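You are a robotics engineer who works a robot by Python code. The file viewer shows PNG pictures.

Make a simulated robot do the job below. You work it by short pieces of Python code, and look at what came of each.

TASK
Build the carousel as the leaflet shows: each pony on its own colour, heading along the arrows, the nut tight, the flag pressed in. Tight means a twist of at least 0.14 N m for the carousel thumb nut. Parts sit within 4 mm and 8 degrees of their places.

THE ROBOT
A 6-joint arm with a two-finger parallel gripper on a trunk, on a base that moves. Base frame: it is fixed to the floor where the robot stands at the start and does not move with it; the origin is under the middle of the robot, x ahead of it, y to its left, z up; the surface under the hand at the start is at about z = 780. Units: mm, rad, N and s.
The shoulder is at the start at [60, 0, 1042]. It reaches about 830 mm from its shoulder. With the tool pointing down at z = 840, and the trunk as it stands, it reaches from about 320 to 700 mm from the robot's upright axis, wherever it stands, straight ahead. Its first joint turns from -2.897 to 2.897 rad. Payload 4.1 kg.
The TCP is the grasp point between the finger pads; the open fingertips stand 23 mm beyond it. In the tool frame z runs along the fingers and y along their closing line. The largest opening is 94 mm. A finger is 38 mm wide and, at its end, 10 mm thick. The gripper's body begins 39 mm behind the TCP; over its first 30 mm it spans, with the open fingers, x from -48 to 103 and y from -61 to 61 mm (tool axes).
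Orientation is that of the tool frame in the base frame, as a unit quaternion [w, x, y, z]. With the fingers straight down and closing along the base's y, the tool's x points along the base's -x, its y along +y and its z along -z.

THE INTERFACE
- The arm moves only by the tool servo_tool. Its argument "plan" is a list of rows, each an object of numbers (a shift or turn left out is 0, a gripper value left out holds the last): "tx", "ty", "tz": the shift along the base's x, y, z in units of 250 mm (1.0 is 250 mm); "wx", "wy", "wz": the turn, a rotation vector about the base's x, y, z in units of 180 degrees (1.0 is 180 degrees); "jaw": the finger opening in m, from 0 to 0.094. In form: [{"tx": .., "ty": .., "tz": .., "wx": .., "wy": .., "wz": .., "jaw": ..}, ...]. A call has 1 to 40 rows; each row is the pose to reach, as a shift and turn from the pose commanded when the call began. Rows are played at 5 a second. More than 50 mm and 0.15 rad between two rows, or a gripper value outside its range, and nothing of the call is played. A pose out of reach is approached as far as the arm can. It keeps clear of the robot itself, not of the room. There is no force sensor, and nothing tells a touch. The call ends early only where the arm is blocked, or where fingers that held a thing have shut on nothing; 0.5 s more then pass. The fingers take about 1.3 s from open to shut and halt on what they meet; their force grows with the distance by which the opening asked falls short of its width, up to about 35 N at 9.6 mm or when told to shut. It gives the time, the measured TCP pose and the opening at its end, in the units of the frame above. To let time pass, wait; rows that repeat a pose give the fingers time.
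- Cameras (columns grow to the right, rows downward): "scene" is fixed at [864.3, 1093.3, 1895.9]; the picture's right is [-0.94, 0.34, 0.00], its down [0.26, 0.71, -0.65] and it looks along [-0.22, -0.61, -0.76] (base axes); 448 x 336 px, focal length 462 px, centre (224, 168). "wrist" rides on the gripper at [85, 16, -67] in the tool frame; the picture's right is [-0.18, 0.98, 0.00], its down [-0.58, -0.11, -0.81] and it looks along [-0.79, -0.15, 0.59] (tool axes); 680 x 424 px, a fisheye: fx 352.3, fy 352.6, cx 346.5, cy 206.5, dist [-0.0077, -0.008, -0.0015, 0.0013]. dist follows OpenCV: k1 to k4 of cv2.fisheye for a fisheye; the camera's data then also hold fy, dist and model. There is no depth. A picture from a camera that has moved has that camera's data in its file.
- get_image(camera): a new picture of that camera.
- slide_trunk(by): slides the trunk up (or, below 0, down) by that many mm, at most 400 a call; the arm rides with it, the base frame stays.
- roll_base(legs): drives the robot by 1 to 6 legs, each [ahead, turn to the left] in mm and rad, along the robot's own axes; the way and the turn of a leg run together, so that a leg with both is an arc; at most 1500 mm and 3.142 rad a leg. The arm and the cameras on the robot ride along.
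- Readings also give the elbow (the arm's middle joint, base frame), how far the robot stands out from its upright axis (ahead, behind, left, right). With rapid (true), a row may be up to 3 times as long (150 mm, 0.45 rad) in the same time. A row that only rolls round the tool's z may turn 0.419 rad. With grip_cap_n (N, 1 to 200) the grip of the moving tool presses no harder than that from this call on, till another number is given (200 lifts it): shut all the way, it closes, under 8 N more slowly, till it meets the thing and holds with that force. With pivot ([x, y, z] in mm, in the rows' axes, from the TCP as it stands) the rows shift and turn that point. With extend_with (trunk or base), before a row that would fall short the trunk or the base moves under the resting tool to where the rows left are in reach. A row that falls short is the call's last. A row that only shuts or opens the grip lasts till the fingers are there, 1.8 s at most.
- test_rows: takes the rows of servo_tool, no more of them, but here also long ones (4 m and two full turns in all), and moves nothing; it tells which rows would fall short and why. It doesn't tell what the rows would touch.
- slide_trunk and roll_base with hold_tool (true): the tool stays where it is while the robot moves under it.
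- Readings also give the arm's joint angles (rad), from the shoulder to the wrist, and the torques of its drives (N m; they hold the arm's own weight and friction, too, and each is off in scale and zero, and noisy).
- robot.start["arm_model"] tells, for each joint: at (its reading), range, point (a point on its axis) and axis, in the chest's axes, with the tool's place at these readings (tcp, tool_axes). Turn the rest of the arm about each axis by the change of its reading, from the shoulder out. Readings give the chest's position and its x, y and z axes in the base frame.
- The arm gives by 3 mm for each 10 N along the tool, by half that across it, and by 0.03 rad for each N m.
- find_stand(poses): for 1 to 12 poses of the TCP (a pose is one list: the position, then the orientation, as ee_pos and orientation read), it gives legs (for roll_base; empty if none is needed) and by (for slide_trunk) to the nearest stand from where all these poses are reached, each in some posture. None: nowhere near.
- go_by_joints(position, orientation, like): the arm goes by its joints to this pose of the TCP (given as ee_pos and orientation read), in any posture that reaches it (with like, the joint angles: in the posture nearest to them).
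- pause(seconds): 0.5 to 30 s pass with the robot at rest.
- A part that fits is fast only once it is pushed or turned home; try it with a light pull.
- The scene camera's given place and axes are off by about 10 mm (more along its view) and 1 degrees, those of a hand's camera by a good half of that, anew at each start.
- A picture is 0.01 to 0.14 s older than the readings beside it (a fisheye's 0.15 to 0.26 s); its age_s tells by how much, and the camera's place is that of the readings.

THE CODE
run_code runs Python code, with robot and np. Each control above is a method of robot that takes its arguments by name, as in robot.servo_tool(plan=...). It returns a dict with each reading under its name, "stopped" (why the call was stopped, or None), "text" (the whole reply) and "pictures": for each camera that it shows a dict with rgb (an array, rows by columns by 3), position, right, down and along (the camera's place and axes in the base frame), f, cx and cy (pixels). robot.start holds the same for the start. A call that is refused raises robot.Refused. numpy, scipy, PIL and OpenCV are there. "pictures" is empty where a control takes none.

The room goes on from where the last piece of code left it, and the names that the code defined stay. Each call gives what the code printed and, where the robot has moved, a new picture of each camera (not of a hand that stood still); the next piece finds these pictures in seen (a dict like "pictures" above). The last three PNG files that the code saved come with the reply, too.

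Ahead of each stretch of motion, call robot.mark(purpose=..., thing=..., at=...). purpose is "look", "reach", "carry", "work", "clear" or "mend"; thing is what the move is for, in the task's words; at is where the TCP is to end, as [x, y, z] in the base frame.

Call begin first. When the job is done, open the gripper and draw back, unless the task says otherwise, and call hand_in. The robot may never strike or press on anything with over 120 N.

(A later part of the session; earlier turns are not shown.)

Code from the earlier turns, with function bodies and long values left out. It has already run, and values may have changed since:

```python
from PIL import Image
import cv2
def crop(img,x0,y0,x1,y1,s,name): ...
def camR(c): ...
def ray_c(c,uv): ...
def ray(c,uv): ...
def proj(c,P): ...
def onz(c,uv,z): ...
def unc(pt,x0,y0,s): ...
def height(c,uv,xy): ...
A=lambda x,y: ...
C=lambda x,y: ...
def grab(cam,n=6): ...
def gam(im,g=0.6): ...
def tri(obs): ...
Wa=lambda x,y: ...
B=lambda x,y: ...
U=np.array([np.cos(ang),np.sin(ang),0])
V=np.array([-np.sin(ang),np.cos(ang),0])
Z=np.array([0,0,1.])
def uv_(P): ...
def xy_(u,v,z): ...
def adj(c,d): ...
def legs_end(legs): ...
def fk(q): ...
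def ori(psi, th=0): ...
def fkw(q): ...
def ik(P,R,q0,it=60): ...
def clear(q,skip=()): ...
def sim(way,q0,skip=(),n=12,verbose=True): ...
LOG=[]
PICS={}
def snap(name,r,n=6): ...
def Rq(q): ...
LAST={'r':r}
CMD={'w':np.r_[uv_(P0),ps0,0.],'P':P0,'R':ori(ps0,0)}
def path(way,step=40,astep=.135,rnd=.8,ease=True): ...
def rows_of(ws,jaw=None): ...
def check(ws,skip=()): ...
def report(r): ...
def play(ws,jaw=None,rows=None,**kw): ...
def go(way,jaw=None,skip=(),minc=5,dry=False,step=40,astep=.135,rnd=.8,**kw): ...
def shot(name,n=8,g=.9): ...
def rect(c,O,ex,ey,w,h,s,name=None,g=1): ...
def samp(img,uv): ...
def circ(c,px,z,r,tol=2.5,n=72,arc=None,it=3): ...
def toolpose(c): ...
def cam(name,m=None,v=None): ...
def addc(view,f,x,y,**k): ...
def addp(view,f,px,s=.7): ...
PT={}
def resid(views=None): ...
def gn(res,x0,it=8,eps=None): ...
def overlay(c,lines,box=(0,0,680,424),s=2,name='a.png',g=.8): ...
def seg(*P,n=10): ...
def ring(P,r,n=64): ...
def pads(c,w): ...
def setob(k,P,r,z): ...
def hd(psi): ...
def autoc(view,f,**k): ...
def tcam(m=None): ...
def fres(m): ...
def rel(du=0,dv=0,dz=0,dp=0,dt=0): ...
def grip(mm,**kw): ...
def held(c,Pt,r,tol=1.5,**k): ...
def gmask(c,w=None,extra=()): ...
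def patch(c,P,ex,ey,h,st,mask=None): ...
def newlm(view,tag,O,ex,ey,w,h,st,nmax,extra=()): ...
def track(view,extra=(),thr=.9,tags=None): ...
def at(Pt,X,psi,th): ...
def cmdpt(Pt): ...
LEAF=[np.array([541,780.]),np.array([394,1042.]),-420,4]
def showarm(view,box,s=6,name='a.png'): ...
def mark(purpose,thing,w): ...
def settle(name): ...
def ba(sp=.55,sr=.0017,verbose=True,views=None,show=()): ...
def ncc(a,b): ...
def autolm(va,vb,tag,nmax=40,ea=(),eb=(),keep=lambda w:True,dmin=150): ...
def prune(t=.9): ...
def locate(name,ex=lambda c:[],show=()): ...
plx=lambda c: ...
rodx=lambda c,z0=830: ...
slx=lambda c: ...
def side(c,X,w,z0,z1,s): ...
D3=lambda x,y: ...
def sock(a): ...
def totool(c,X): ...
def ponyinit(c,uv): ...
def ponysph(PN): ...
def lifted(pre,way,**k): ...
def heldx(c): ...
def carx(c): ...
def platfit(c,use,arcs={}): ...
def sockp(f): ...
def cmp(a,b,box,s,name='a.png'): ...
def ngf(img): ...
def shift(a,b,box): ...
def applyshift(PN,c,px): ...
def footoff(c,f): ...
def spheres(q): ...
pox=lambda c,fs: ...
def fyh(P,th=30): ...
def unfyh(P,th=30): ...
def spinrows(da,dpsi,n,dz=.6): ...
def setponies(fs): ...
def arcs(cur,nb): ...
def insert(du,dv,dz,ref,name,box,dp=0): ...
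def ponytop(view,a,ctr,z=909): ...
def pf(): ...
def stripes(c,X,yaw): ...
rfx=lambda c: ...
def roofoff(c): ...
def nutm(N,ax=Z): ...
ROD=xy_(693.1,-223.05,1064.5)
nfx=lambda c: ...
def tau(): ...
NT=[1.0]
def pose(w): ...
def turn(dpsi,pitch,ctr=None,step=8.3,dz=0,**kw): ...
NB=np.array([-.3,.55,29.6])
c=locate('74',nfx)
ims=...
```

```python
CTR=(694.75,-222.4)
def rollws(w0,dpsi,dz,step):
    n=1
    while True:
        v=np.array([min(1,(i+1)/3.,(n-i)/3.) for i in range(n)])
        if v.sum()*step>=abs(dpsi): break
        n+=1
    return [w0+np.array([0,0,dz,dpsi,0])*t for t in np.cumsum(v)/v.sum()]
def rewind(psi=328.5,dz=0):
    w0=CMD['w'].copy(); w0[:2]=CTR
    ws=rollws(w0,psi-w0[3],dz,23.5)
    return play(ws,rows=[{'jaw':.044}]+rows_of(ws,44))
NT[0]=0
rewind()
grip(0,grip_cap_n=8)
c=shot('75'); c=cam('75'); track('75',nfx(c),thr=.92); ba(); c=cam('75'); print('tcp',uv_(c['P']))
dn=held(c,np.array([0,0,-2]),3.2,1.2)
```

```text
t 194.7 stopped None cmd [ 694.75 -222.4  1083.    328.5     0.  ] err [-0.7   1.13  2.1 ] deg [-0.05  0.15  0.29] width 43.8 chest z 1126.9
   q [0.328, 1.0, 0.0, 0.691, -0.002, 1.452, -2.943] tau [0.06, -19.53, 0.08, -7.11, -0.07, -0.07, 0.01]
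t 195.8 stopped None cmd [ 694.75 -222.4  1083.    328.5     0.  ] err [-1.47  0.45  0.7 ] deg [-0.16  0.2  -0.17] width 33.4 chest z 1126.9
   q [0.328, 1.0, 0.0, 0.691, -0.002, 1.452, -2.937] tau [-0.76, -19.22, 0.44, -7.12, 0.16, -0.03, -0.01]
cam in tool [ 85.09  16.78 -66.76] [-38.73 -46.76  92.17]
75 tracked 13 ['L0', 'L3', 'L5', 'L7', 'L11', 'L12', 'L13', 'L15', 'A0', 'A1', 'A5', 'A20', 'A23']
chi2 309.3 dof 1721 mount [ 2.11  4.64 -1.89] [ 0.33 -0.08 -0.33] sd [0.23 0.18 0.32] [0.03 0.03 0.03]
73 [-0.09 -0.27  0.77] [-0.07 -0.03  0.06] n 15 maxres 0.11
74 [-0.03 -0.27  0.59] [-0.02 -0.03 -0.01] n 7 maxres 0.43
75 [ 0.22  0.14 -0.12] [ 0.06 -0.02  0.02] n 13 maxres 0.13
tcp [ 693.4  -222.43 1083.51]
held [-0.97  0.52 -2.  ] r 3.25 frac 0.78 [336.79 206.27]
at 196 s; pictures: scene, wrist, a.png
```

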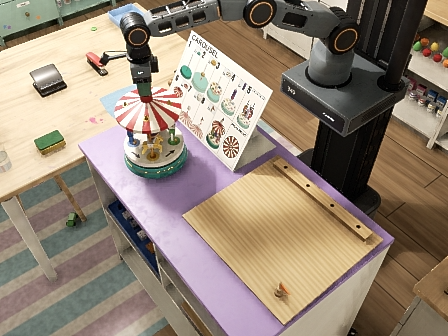

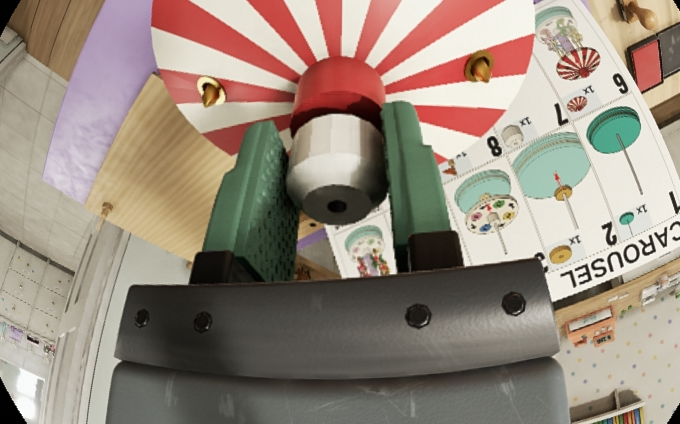

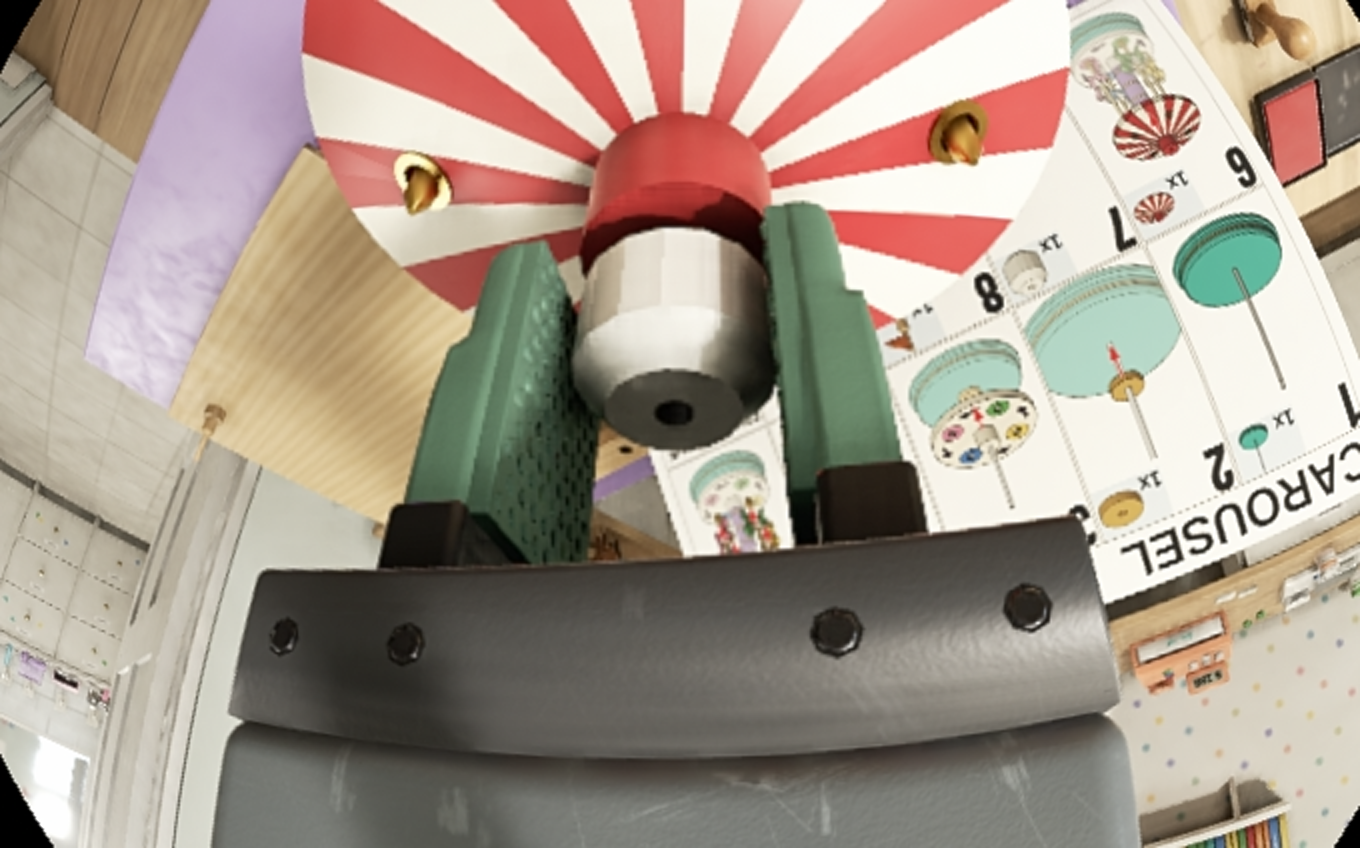

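```python
CTR=(694.75,-222.65)
def stroke(dpsi=-337.5,pitch=1.35,step=20):
    w0=CMD['w'].copy(); w0[:2]=CTR
    return play(rollws(w0,dpsi,pitch*dpsi/360,step))
stroke()
c=locate('76',nfx); print('tcp',uv_(c['P'])); dn=held(c,np.array([0,0,-2]),3.2,1.2)
ims=[cv2.resize(np.clip(PICS['s_'+n]['img'][70:190,100:200],0,255).astype(np.uint8),None,fx=6,fy=6,interpolation=cv2.INTER_CUBIC) for n in ['69','76']]
Image.fromarray(np.hstack(ims)).save('b.png')
```

```text
t 200.0 stopped None cmd [ 694.75 -222.65 1081.73   -9.      0.  ] err [-0.76 -0.29  1.47] deg [-0.05  0.25 -0.17] width 33.0 chest z 1126.9
   q [0.328, 1.0, 0.0, 0.695, -0.003, 1.45, 2.953] tau [-0.16, -19.25, 0.11, -7.23, 0.15, -0.04, 0.07]
t 200.5 stopped None cmd [ 694.75 -222.65 1081.73   -9.      0.  ] err [-0.76 -0.29  1.47] deg [-0.05  0.25 -0.06] width 33.0 chest z 1126.9
   q [0.328, 1.0, 0.0, 0.695, -0.003, 1.45, 2.951] tau [-0.53, -18.82, 0.4, -7.35, 0.11, -0.03, -0.08]
cam in tool [ 83.25  14.79 -66.02] [-38.82 -46.59  92.35]
76 tracked 7 ['L0', 'L3', 'L5', 'L13', 'T5', 'A0', 'A5']
chi2 311.2 dof 1735 mount [ 2.1   4.65 -1.93] [ 0.34 -0.08 -0.33] sd [0.23 0.18 0.32] [0.03 0.03 0.03]
74 [-0.03 -0.23  0.59] [-0.02 -0.03 -0.01] n 7 maxres 0.39
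75 [ 0.21  0.15 -0.11] [ 0.06 -0.02  0.01] n 13 maxres 0.12
76 [ 0.01 -0.43 -0.03] [ 0.04 -0.01  0.03] n 7 maxres 0.25
pruned []
chi2 311.2 dof 1735 mount [ 2.1   4.65 -1.93] [ 0.34 -0.08 -0.33] sd [0.23 0.18 0.32] [0.03 0.03 0.03]
74 [-0.03 -0.23  0.59] [-0.02 -0.03 -0.01] n 7 maxres 0.39
75 [ 0.21  0.15 -0.11] [ 0.06 -0.02  0.01] n 13 maxres 0.12
76 [ 0.01 -0.43 -0.03] [ 0.04 -0.01  0.03] n 7 maxres 0.25
actual-cmd [-1.34 -0.25  0.95] [-0.08  0.18  0.04]
tcp [ 693.41 -222.9  1082.69]
held [-1.04 -0.05 -2.  ] r 3.22 frac 0.89 [335.04 206.51]
at 200 s; pictures: scene, wrist, a.png, b.png
```

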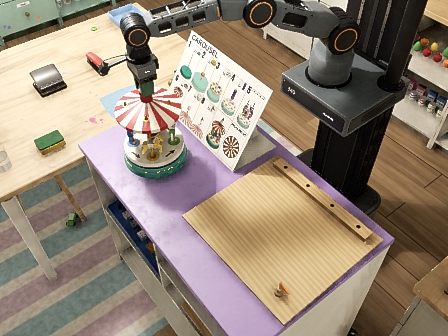

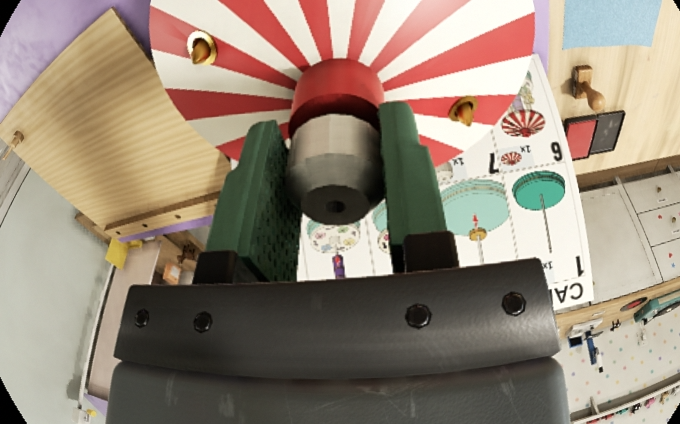

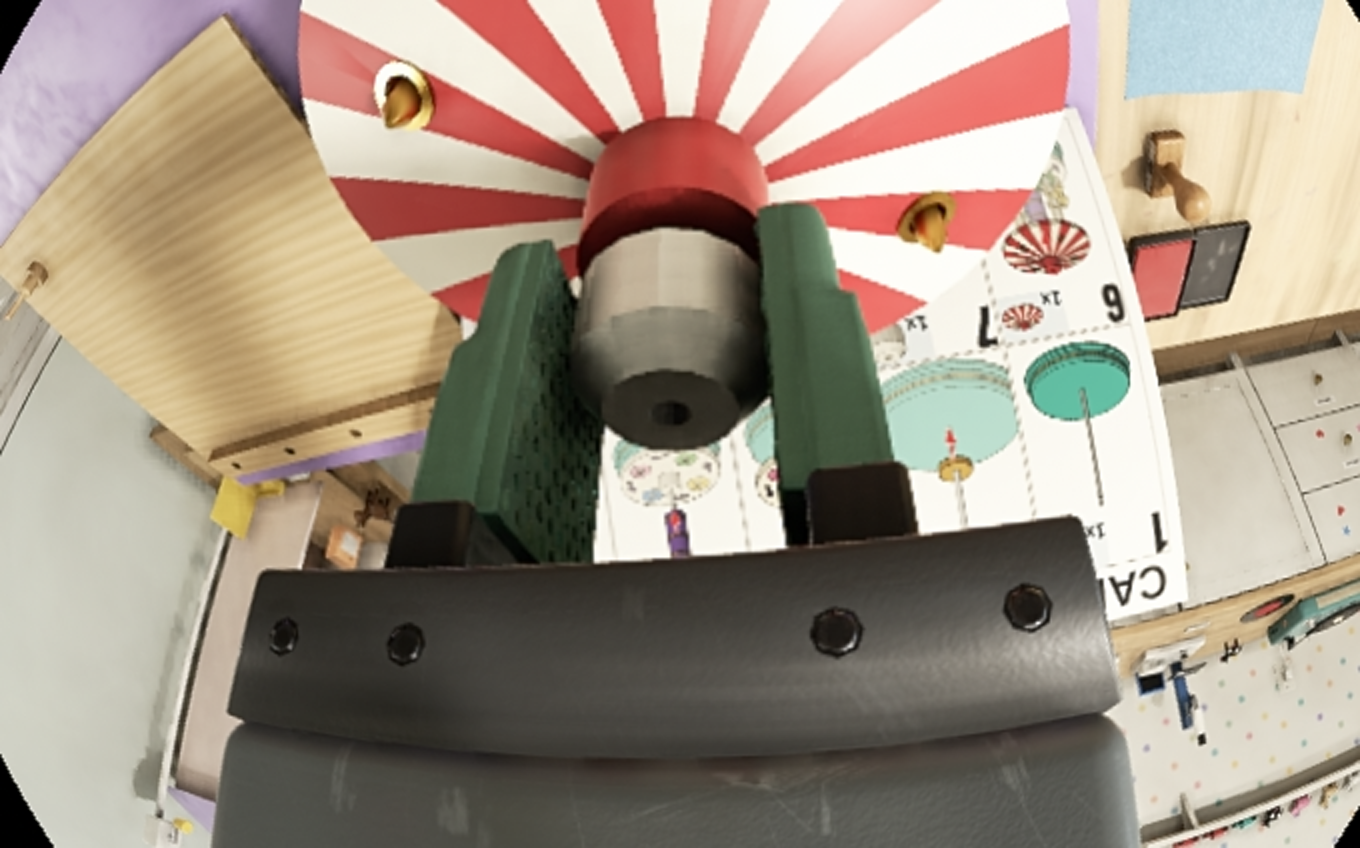

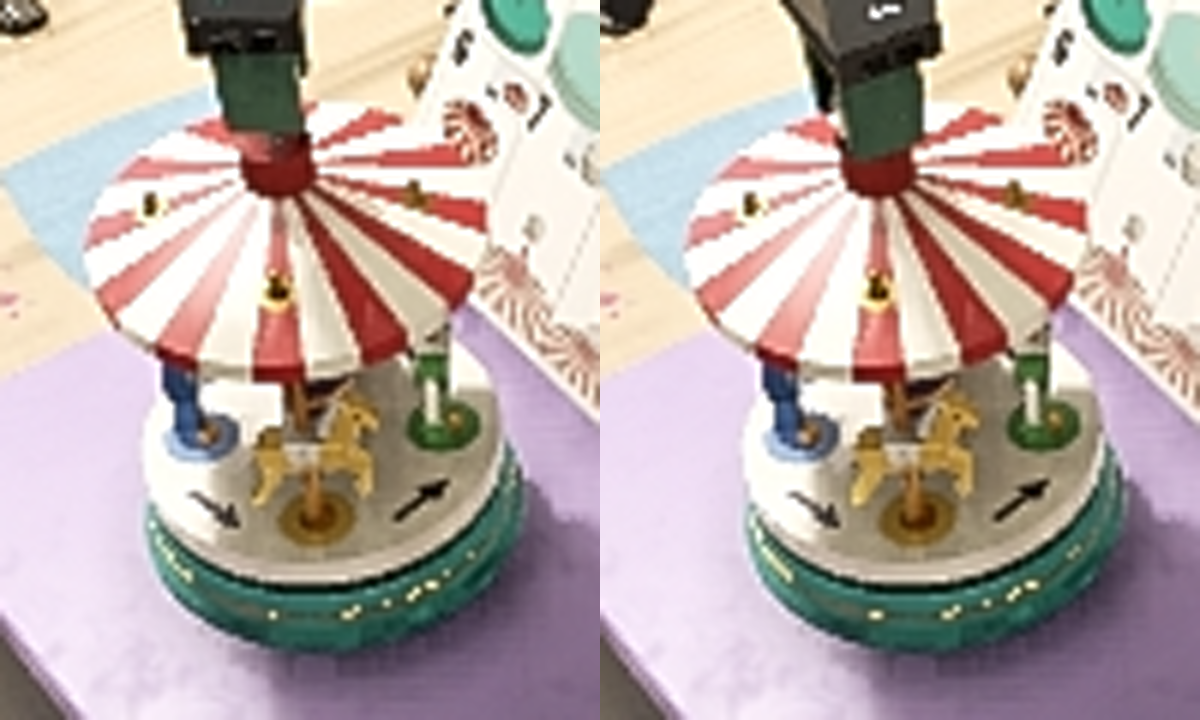

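```python
def edges(n):
    p=PICS[n]['img'][45:130,332:344].astype(float).mean(1); g=np.linalg.norm(np.gradient(p,axis=0),axis=1); out=[]
    for a,b in [(50,70),(82,108),(109,124)]:
        j=a-45+g[a-45:b-45].argmax(); out.append(45+j+.5*(g[j-1]-g[j+1])/(g[j-1]-2*g[j]+g[j+1]))
    return np.round(out,2)
def cyc(n):
    rewind(); grip(0,grip_cap_n=8); stroke()
    c=locate(n,nfx); print('tcp',uv_(c['P'])); held(c,np.array([0,0,-2]),3.2,1.2); print(edges(n))
    ims=[cv2.resize(np.clip(PICS['s_'+m]['img'][70:190,100:200],0,255).astype(np.uint8),None,fx=5,fy=5,interpolation=cv2.INTER_CUBIC) for m in ['76',n]]
    Image.fromarray(np.hstack(ims)).save('b.png'); return c
print(edges('74'),edges('76'))
c=cyc('77')
```

```text
[ 54.15  87.87 110.13] [ 57.86  93.07 113.77]
t 204.9 stopped None cmd [ 694.75 -222.65 1081.73  328.5     0.  ] err [-0.42 -0.52  1.07] deg [ 0.1  -0.05  0.07] width 43.9 chest z 1126.9
   q [0.33, 0.998, 0.0, 0.7, 0.002, 1.443, -2.943] tau [-0.13, -19.73, 0.28, -6.86, -0.01, -0.06, -0.01]
t 206.2 stopped None cmd [ 694.75 -222.65 1081.73  328.5     0.  ] err [-0.42 -0.52  1.07] deg [ 0.1  -0.05  0.18] width 33.7 chest z 1126.9
   q [0.33, 0.998, 0.0, 0.698, 0.002, 1.443, -2.943] tau [-0.05, -18.81, 0.1, -7.24, -0.03, 0.01, 0.04]
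t 210.4 stopped None cmd [ 694.75 -222.65 1080.47   -9.      0.  ] err [-1.59 -0.22  1.03] deg [-0.03 -0.11 -0.52] width 33.7 chest z 1126.9
   q [0.33, 1.0, 0.0, 0.698, 0.0, 1.442, 2.958] tau [0.75, -19.12, -0.04, -8.45, -0.09, -0.63, 0.06]
t 210.9 stopped None cmd [ 694.75 -222.65 1080.47   -9.      0.  ] err [-1.59 -0.22  1.03] deg [-0.03 -0.11 -0.52] width 33.7 chest z 1126.9
   q [0.33, 1.0, 0.0, 0.698, 0.0, 1.442, 2.958] tau [0.6, -19.74, 0.38, -8.06, -0.18, -0.66, 0.08]
cam in tool [ 85.65  16.59 -65.73] [-38.78 -46.81  92.26]
77 tracked 7 ['L0', 'L3', 'L5', 'L13', 'T5', 'A0', 'A5']
chi2 311.5 dof 1749 mount [ 2.1   4.65 -1.93] [ 0.34 -0.08 -0.33] sd [0.23 0.18 0.31] [0.03 0.03 0.03]
75 [ 0.21  0.15 -0.11] [ 0.05 -0.02  0.01] n 13 maxres 0.12
76 [ 0.02 -0.44 -0.05] [ 0.03 -0.01  0.03] n 7 maxres 0.25
77 [-0.03  0.01  0.05] [0.01 0.   0.01] n 7 maxres 0.06
pruned []
chi2 311.5 dof 1749 mount [ 2.1   4.65 -1.93] [ 0.34 -0.08 -0.33] sd [0.23 0.18 0.31] [0.03 0.03 0.03]
75 [ 0.21  0.15 -0.11] [ 0.05 -0.02  0.01] n 13 maxres 0.12
76 [ 0.02 -0.44 -0.05] [ 0.03 -0.01  0.03] n 7 maxres 0.25
77 [-0.03  0.01  0.05] [0.01 0.   0.01] n 7 maxres 0.06
actual-cmd [-1.18 -0.75  0.5 ] [ 0.03 -0.12 -0.45]
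tcp [ 693.57 -223.4  1080.97]
held [-1.78 -0.3  -2.  ] r 3.25 frac 0.86 [334.75 207.97]
[ 60.67  96.16 115.59]
at 211 s; pictures: scene, wrist, a.png, b.png
```

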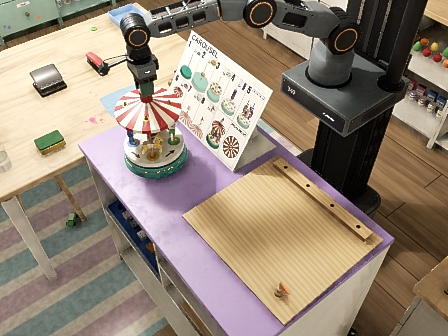

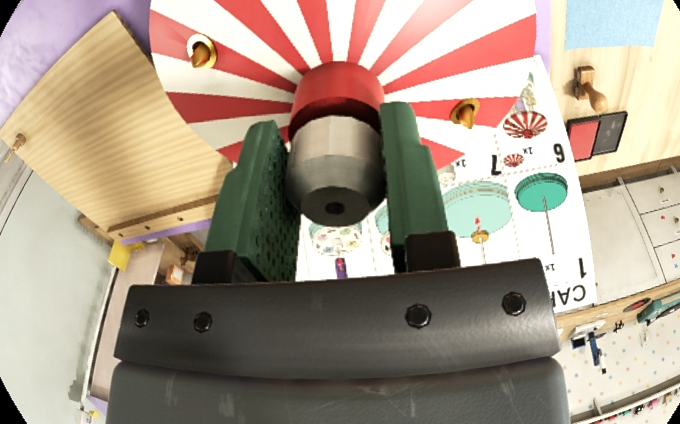

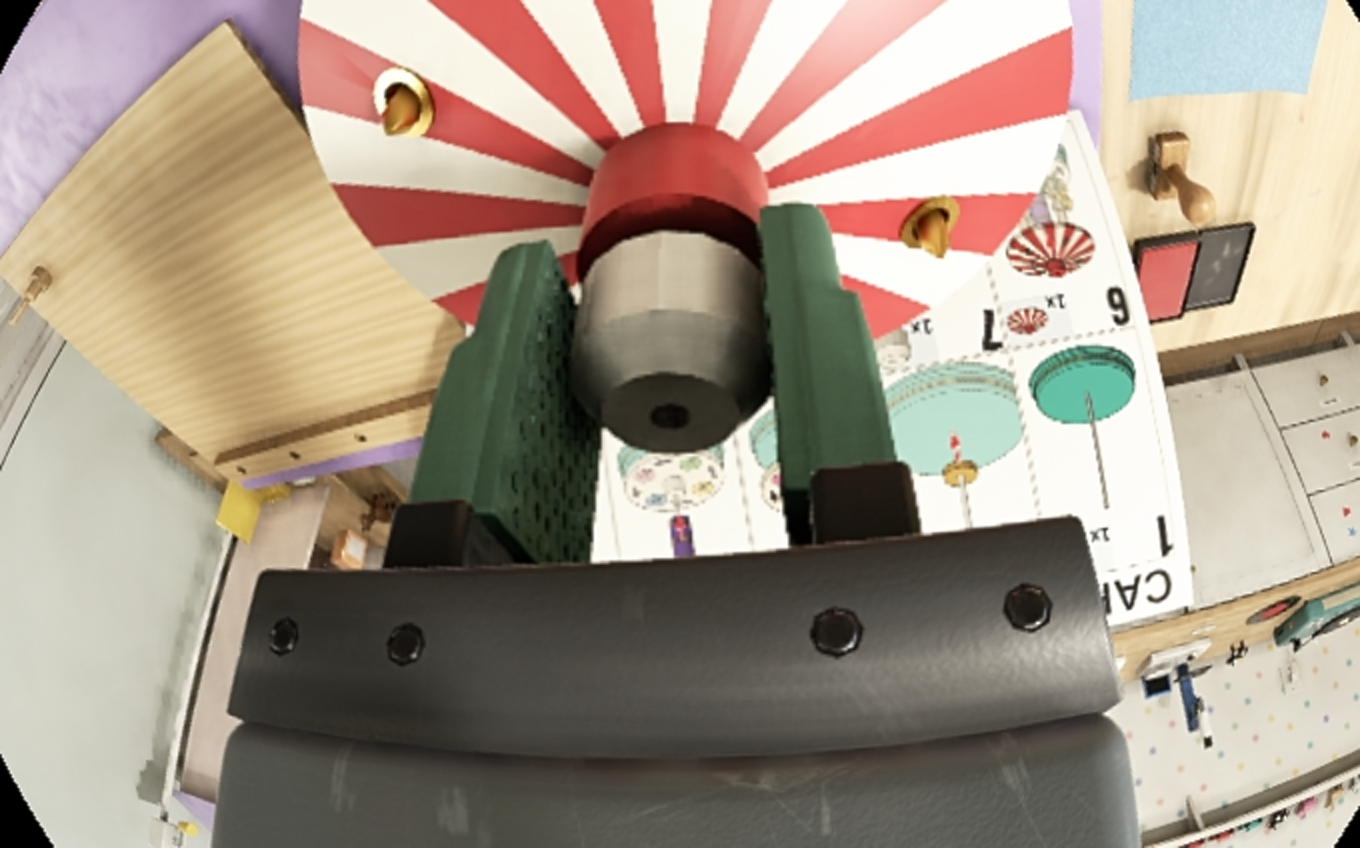

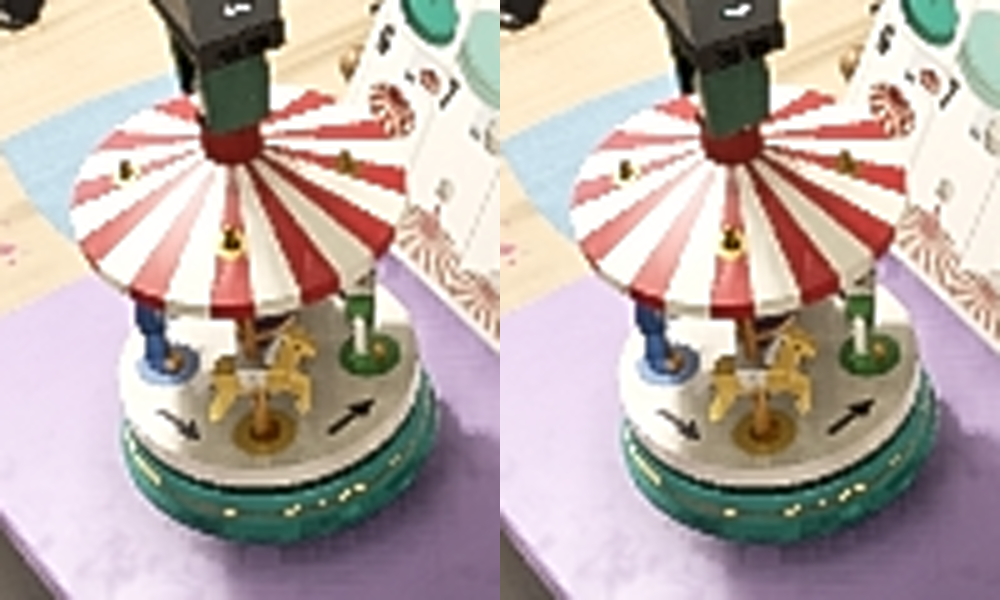

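```python
CTR=(694.55,-222.5)
def look(n):
    c=locate(n,nfx); print('tcp',uv_(c['P'])); held(c,np.array([0,0,-2]),3.2,1.2); e=edges(n); print(e,e[2]-e[1])
    ims=[cv2.resize(np.clip(PICS['s_'+m]['img'][70:190,100:200],0,255).astype(np.uint8),None,fx=5,fy=5,interpolation=cv2.INTER_CUBIC) for m in ['76',n]]
    Image.fromarray(np.hstack(ims)).save('b.png'); return c
def cyc(n):
    rewind(); grip(0,grip_cap_n=8)
    for k in range(2):
        stroke(-168.75)
        if tau()[6]>.15: break
    return look(n)
c=cyc('78')
```

```text
t 215.3 stopped None cmd [ 694.55 -222.5  1080.47  328.5     0.  ] err [-1.76  0.08  0.93] deg [-0.05 -0.1   0.18] width 43.5 chest z 1126.9
   q [0.328, 0.993, 0.0, 0.712, -0.002, 1.433, -2.943] tau [0.08, -19.07, 0.32, -7.37, -0.08, -0.08, 0.02]
t 216.6 stopped None cmd [ 694.55 -222.5  1080.47  328.5     0.  ] err [-1.73 -0.14  0.73] deg [-0.15 -0.05 -0.29] width 33.1 chest z 1126.9
   q [0.328, 0.993, 0.0, 0.712, -0.002, 1.433, -2.936] tau [-0.12, -19.05, 0.28, -7.43, 0.06, -0.05, 0.07]
t 219.2 stopped None cmd [ 694.55 -222.5  1079.84  159.75    0.  ] err [-0.38 -0.51 -0.04] deg [ 0.11 -0.04 -0.4 ] width 33.1 chest z 1126.3
   q [0.33, 0.998, 0.0, 0.705, 0.0, 1.44, 0.014] tau [-0.17, -18.31, 0.3, -6.69, 0.13, 0.54, 0.1]
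t 221.7 stopped None cmd [ 694.55 -222.5  1079.2    -9.      0.  ] err [-2.08 -0.54 -0.4 ] deg [ 0.    0.   -0.29] width 33.1 chest z 1126.3
   q [0.33, 0.998, 0.0, 0.707, 0.0, 1.436, 2.955] tau [-0.13, -19.19, 0.04, -7.23, -0.01, -0.08, 0.04]
t 222.2 stopped None cmd [ 694.55 -222.5  1079.2    -9.      0.  ] err [-2.08 -0.54 -0.4 ] deg [ 0.    0.   -0.17] width 33.1 chest z 1126.3
   q [0.33, 0.998, 0.0, 0.707, 0.0, 1.436, 2.953] tau [0.04, -19.15, 0.31, -7.17, -0.08, 0.0, -0.04]
cam in tool [ 85.74  16.44 -67.  ] [-38.84 -46.73  92.34]
78 tracked 7 ['L0', 'L3', 'L5', 'L13', 'T5', 'A0', 'A5']
chi2 313.0 dof 1763 mount [ 2.09  4.65 -1.9 ] [ 0.34 -0.08 -0.33] sd [0.23 0.18 0.31] [0.03 0.03 0.03]
76 [ 0.04 -0.47 -0.08] [ 0.03 -0.01  0.03] n 7 maxres 0.27
77 [-0.02 -0.02  0.01] [0.01 0.   0.01] n 7 maxres 0.05
78 [-0.15  0.25  0.27] [-0.02  0.03 -0.01] n 7 maxres 0.11
pruned []
chi2 313.0 dof 1763 mount [ 2.09  4.65 -1.9 ] [ 0.34 -0.08 -0.33] sd [0.23 0.18 0.31] [0.03 0.03 0.03]
76 [ 0.04 -0.47 -0.08] [ 0.03 -0.01  0.03] n 7 maxres 0.27
77 [-0.02 -0.02  0.01] [0.01 0.   0.01] n 7 maxres 0.05
78 [-0.15  0.25  0.27] [-0.02  0.03 -0.01] n 7 maxres 0.11
actual-cmd [-1.74 -0.78 -0.09] [-0.02  0.03 -0.14]
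tcp [ 692.81 -223.28 1079.11]
held [-1.69 -0.39 -2.  ] r 3.24 frac 0.90 [334.43 207.86]
[ 61.58  97.72 114.94] 17.22
at 222 s; pictures: scene, wrist, a.png, b.png
```

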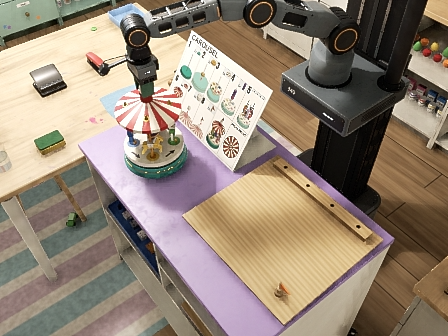

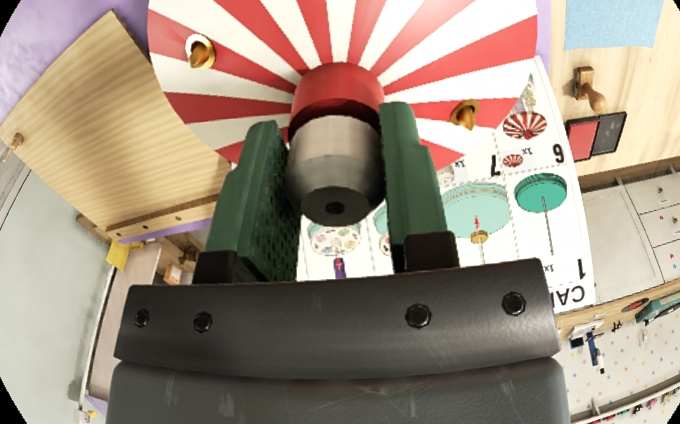

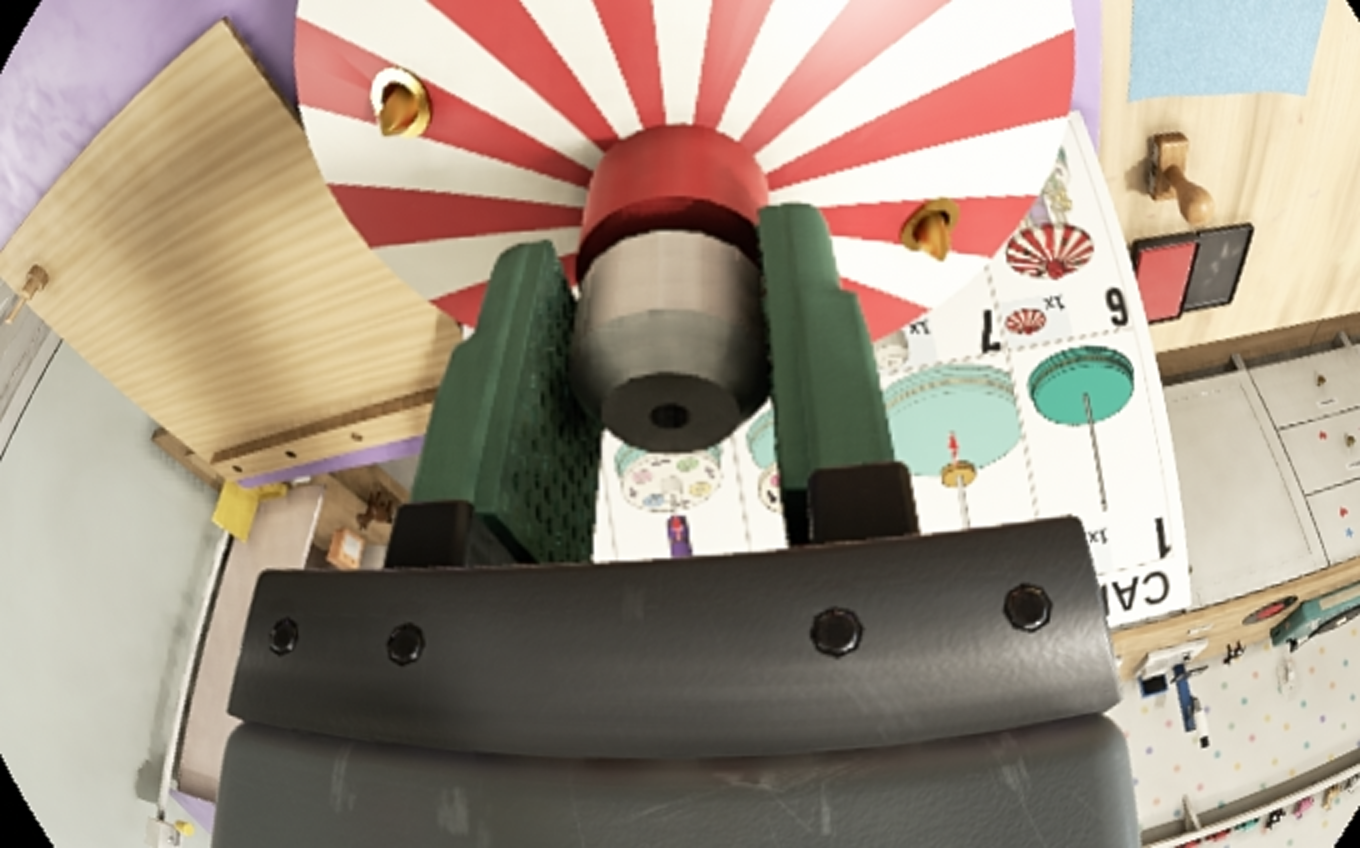

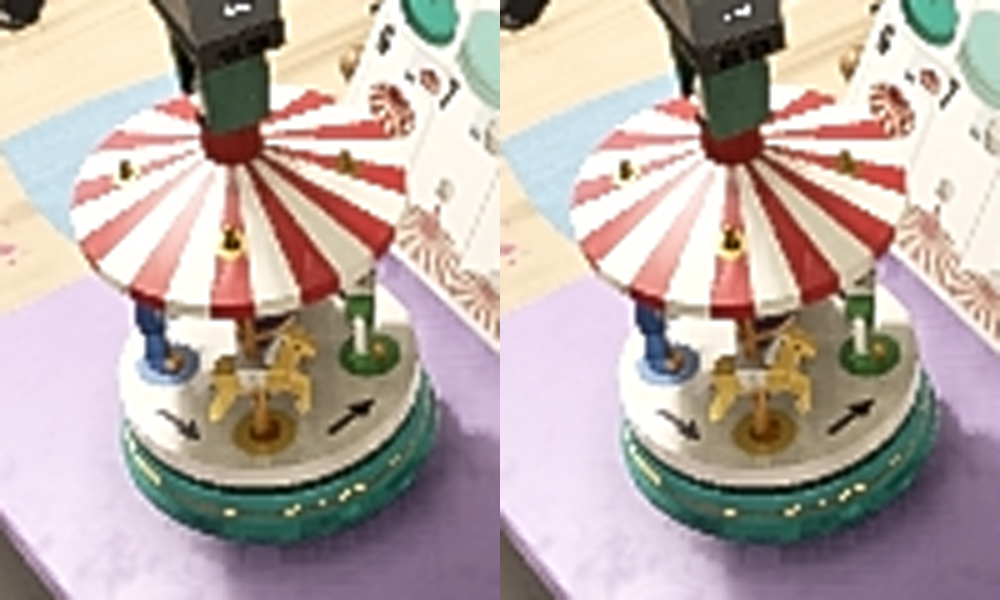

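```python
CTR=(694.8,-222.5)
c=cyc('79')
```

```text
t 226.5 stopped None cmd [ 694.8 -222.5 1079.2  328.5    0. ] err [-0.93  0.13  0.9 ] deg [ 0.05  0.1  -0.17] width 44.2 chest z 1126.3
   q [0.328, 1.005, 0.0, 0.693, 0.0, 1.445, -2.937] tau [0.29, -18.95, 0.0, -7.09, -0.03, -0.04, 0.03]
t 227.8 stopped None cmd [ 694.8 -222.5 1079.2  328.5    0. ] err [-1.06 -0.25  0.6 ] deg [-0.05  0.15 -0.17] width 33.9 chest z 1126.3
   q [0.328, 1.005, 0.0, 0.693, -0.002, 1.445, -2.939] tau [-0.52, -18.92, 0.29, -7.37, 0.16, -0.05, 0.02]
t 231.2 stopped None cmd [ 694.8  -222.5  1078.57  159.75    0.  ] err [-0.84 -0.22  1.03] deg [-0.08 -0.22 -0.17] width 33.0 chest z 1126.3
   q [0.33, 0.997, 0.0, 0.71, 0.0, 1.431, 0.005] tau [-0.5, -18.48, 0.27, -6.51, 0.05, 0.65, 0.07]
t 233.9 stopped None cmd [ 694.8  -222.5  1077.94   -9.      0.  ] err [-1.03 -0.16  1.76] deg [-0.14 -0.08  0.17] width 33.4 chest z 1126.3
   q [0.33, 1.0, 0.0, 0.703, 0.002, 1.436, 2.946] tau [0.33, -19.03, 0.26, -7.02, 0.22, 0.07, 0.16]
t 234.4 stopped None cmd [ 694.8  -222.5  1077.94   -9.      0.  ] err [-1.03 -0.16  1.76] deg [-0.03 -0.11  0.17] width 33.4 chest z 1126.3
   q [0.33, 1.0, 0.0, 0.703, 0.002, 1.436, 2.946] tau [0.12, -18.75, 0.26, -7.15, 0.05, 0.07, 0.1]
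cam in tool [ 85.19  15.73 -66.33] [-38.91 -46.84  92.17]
79 tracked 7 ['L0', 'L3', 'L5', 'L13', 'T5', 'A0', 'A5']
chi2 314.0 dof 1777 mount [ 2.09  4.65 -1.92] [ 0.34 -0.08 -0.33] sd [0.23 0.18 0.31] [0.03 0.03 0.03]
77 [-0.01 -0.01  0.01] [0.01 0.   0.01] n 7 maxres 0.05
78 [-0.15  0.27  0.26] [-0.03  0.03 -0.01] n 7 maxres 0.13
79 [ 0.02 -0.29 -0.01] [ 0.02 -0.02  0.03] n 7 maxres 0.13
pruned []
chi2 314.0 dof 1777 mount [ 2.09  4.65 -1.92] [ 0.34 -0.08 -0.33] sd [0.23 0.18 0.31] [0.03 0.03 0.03]
77 [-0.01 -0.01  0.01] [0.01 0.   0.01] n 7 maxres 0.05
78 [-0.15  0.27  0.26] [-0.03  0.03 -0.01] n 7 maxres 0.13
79 [ 0.02 -0.29 -0.01] [ 0.02 -0.02  0.03] n 7 maxres 0.13
actual-cmd [-0.78 -0.55  1.51] [ 0.03 -0.09  0.3 ]
tcp [ 694.02 -223.05 1079.45]
held [-2.   -0.31 -2.  ] r 3.22 frac 0.88 [334.88 208.37]
[ 63.13  99.26 116.12] 16.86
at 234 s; pictures: scene, wrist, a.png, b.png
```

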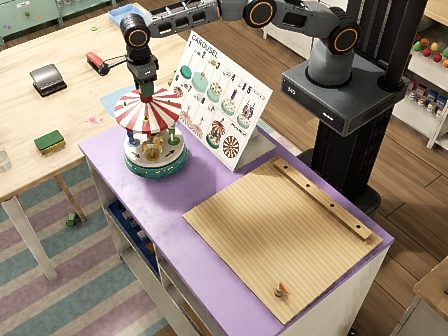

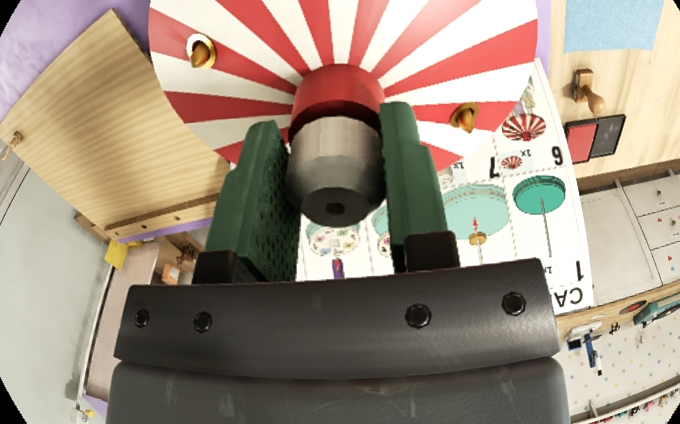

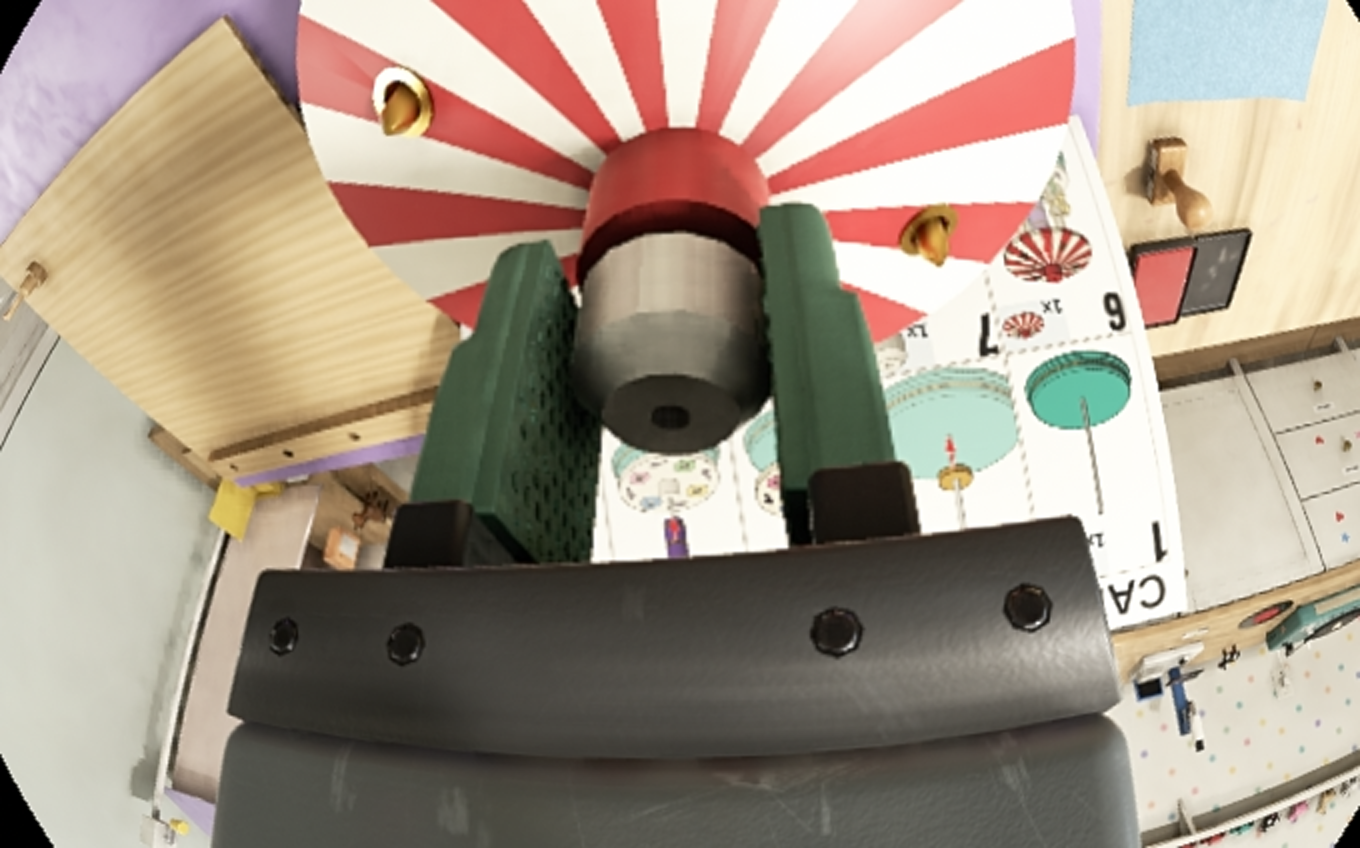

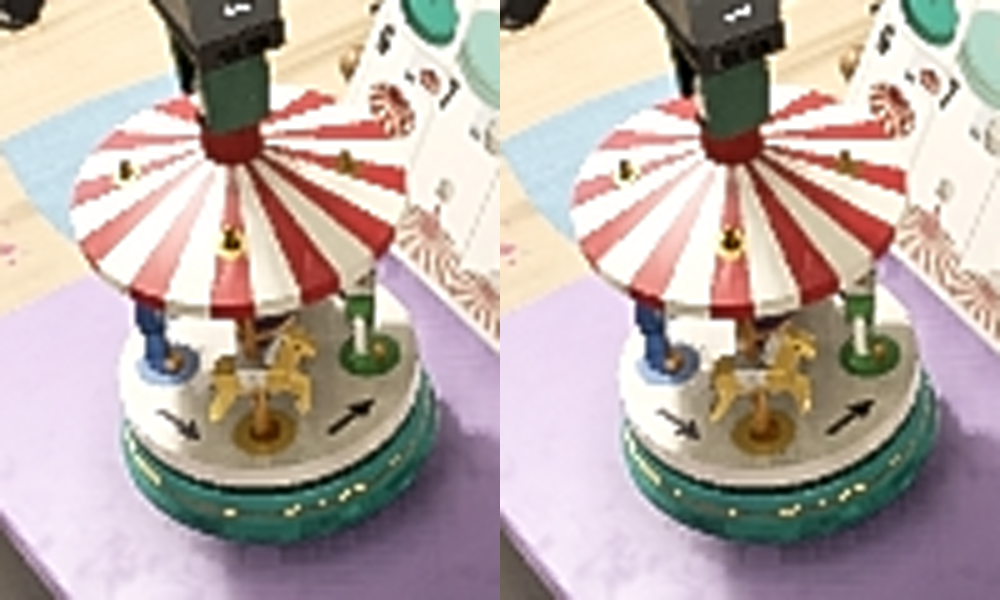

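```python
rs=[robot.get_image(camera='wrist') for i in range(4)]
print([r.get('joint torques') for r in rs]); print(rs[0]['text'])
T7=np.array([r['joint torques'][6] for w,r in LOG if r['clock']<175 and 'joint torques' in r]); print(T7.mean(),T7.std(),len(T7))
print([(r['clock'],r['joint torques'][6]) for w,r in LOG if r['clock']>164])
ims=[]
for n in ['76','77','78','79']:
    im=PICS[n]['img'][90:175,280:395].astype(float); im=np.clip(im/190,0,1)**1.5*255
    ims.append(cv2.resize(im.astype(np.uint8),None,fx=5,fy=5,interpolation=cv2.INTER_CUBIC))
Image.fromarray(np.vstack([np.hstack(ims[:2]),np.hstack(ims[2:])])).save('a.png')
```

```text
[None, None, None, None]
taken
0.00981818181818182 0.040113063348984825 55
[(165.0, 0.0), (166.8, 0.04), (172.7, 0.06), (174.6, 0.03), (175.8, 0.05), (177.1, -0.03), (177.6, 0.0), (178.1, 0.05), (178.4, 0.05), (182.2, 0.04), (186.2, 0.08), (189.8, 0.09), (194.7, 0.01), (200.0, 0.07), (204.9, -0.01), (210.4, 0.06), (215.3, 0.02), (219.2, 0.1), (221.7, 0.04), (226.5, 0.03), (231.2, 0.07), (233.9, 0.16)]
at 234 s; pictures: a.png
```

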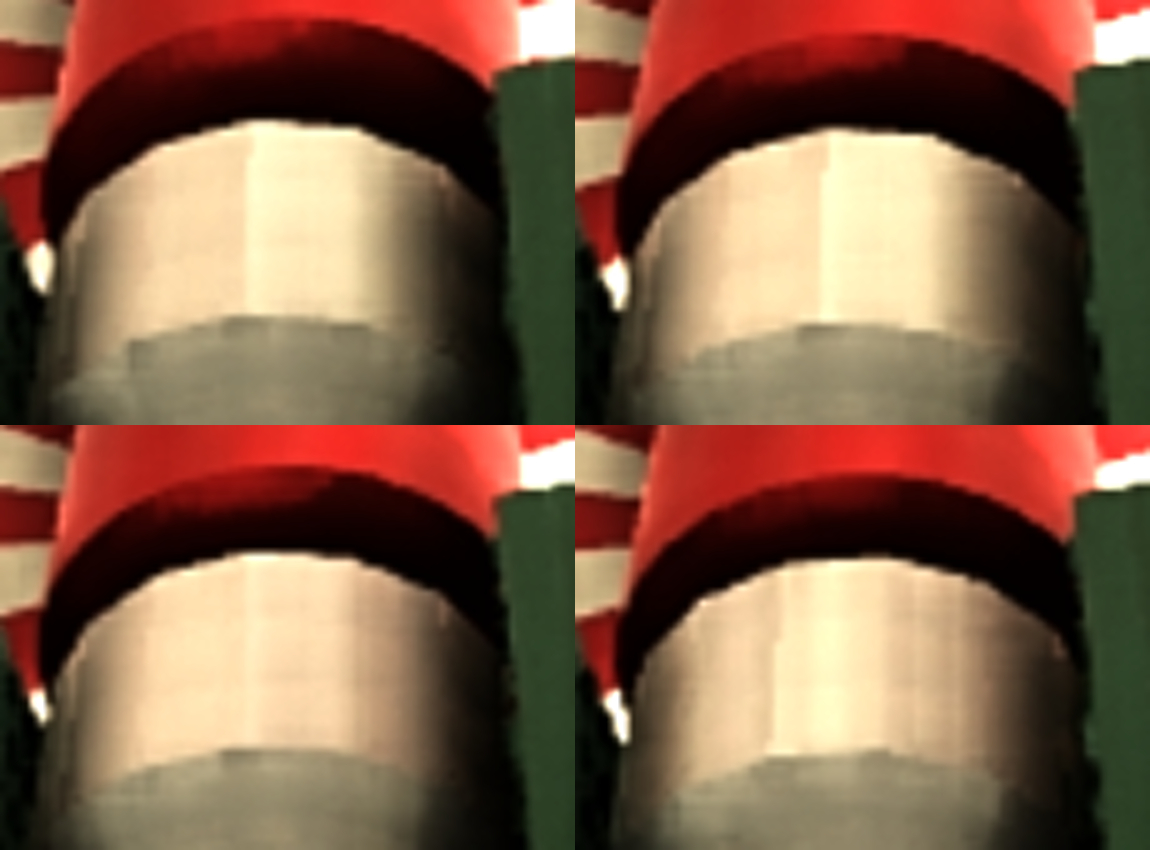

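```python
F=PT['flagtop']; ims=[]
for n in PICS:
    if n.startswith('s_'): continue
    cc=cam(n); X=F-25*Z
    p=proj(cc,X)[0]; dist=np.linalg.norm(X-cc['position'])
    if 15<p[0]<665 and 15<p[1]<409 and dist<380 and gmask(cc)[int(p[1]),int(p[0])]:
        dd=(X-cc['position'])/dist
        print(n,p,round(dist),'elev',round(np.degrees(np.arcsin(-dd[2]))),'az',round(np.degrees(np.arctan2(dd@V,dd@U))))
        ex=np.cross(dd,Z); ex/=np.linalg.norm(ex); ey=np.cross(dd,ex)
        im=np.ascontiguousarray(np.clip(rect(cc,X-40*ex-40*ey,ex,ey,80,80,4),0,255).astype(np.uint8)); cv2.putText(im,n,(3,18),0,.6,(0,0,255),2); ims.append(im)
while len(ims)%4: ims.append(ims[0]*0)
Image.fromarray(np.vstack([np.hstack(ims[i:i+4]) for i in range(0,len(ims),4)])).save('a.png')
# leaflet, lower row, rectified
a,b=LEAF[:2]; ey=xy_(a[0],0,a[1])-xy_(b[0],0,b[1]); Lh=np.linalg.norm(ey); ey/=Lh
best=[]
Pm=xy_(b[0],-170,b[1])+ey*230
for n in PICS:
    if n.startswith('s_'): continue
    cc=cam(n); pp=proj(cc,[Pm+s*70*V+t*60*ey for s in(-1,0,1) for t in(-1,0,1)])
    if (pp>5).all() and (pp[:,0]<675).all() and (pp[:,1]<419).all():
        m=gmask(cc); best.append((round(np.linalg.norm(Pm-cc['position'])),n,int(sum(m[int(y),int(x)]>0 for x,y in pp))))
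print(sorted(best))
```

```text
6 [140.54 215.85] 144 elev 47 az 108
21 [121.52 279.64] 281 elev 44 az 66
22 [ 81.3  357.76] 254 elev 35 az 80
55 [130.21 118.88] 260 elev 48 az 24
56 [ 89.16 121.46] 231 elev 41 az 24
[(304, '41', 4), (305, '47', 4), (313, '33', 6), (313, '34', 6), (313, '40', 5), (320, '39', 5), (321, '32', 6), (327, '38', 5), (329, '37', 5), (330, '31', 6), (336, '30', 6), (376, '0', 6), (379, '63', 6), (379, '64', 4), (380, '62', 6), (391, '61', 6), (405, '9', 3), (406, '18', 2), (407, '60', 6), (413, '7', 5), (414, '17', 1), (414, '8', 3), (415, '2', 9), (415, '75', 6), (416, '71', 6), (417, '78', 6), (418, '79', 6), (419, '77', 7), (420, '15', 1), (420, '16', 1), (420, '76', 6), (421, '70', 7), (423, '69', 7), (423, '74', 5), (425, '24', 1), (439, '1', 8), (440, '23', 1), (443, '68', 7), (447, '59', 6), (458, '58', 6), (461, '57', 6)]
at 234 s; pictures: a.png
```

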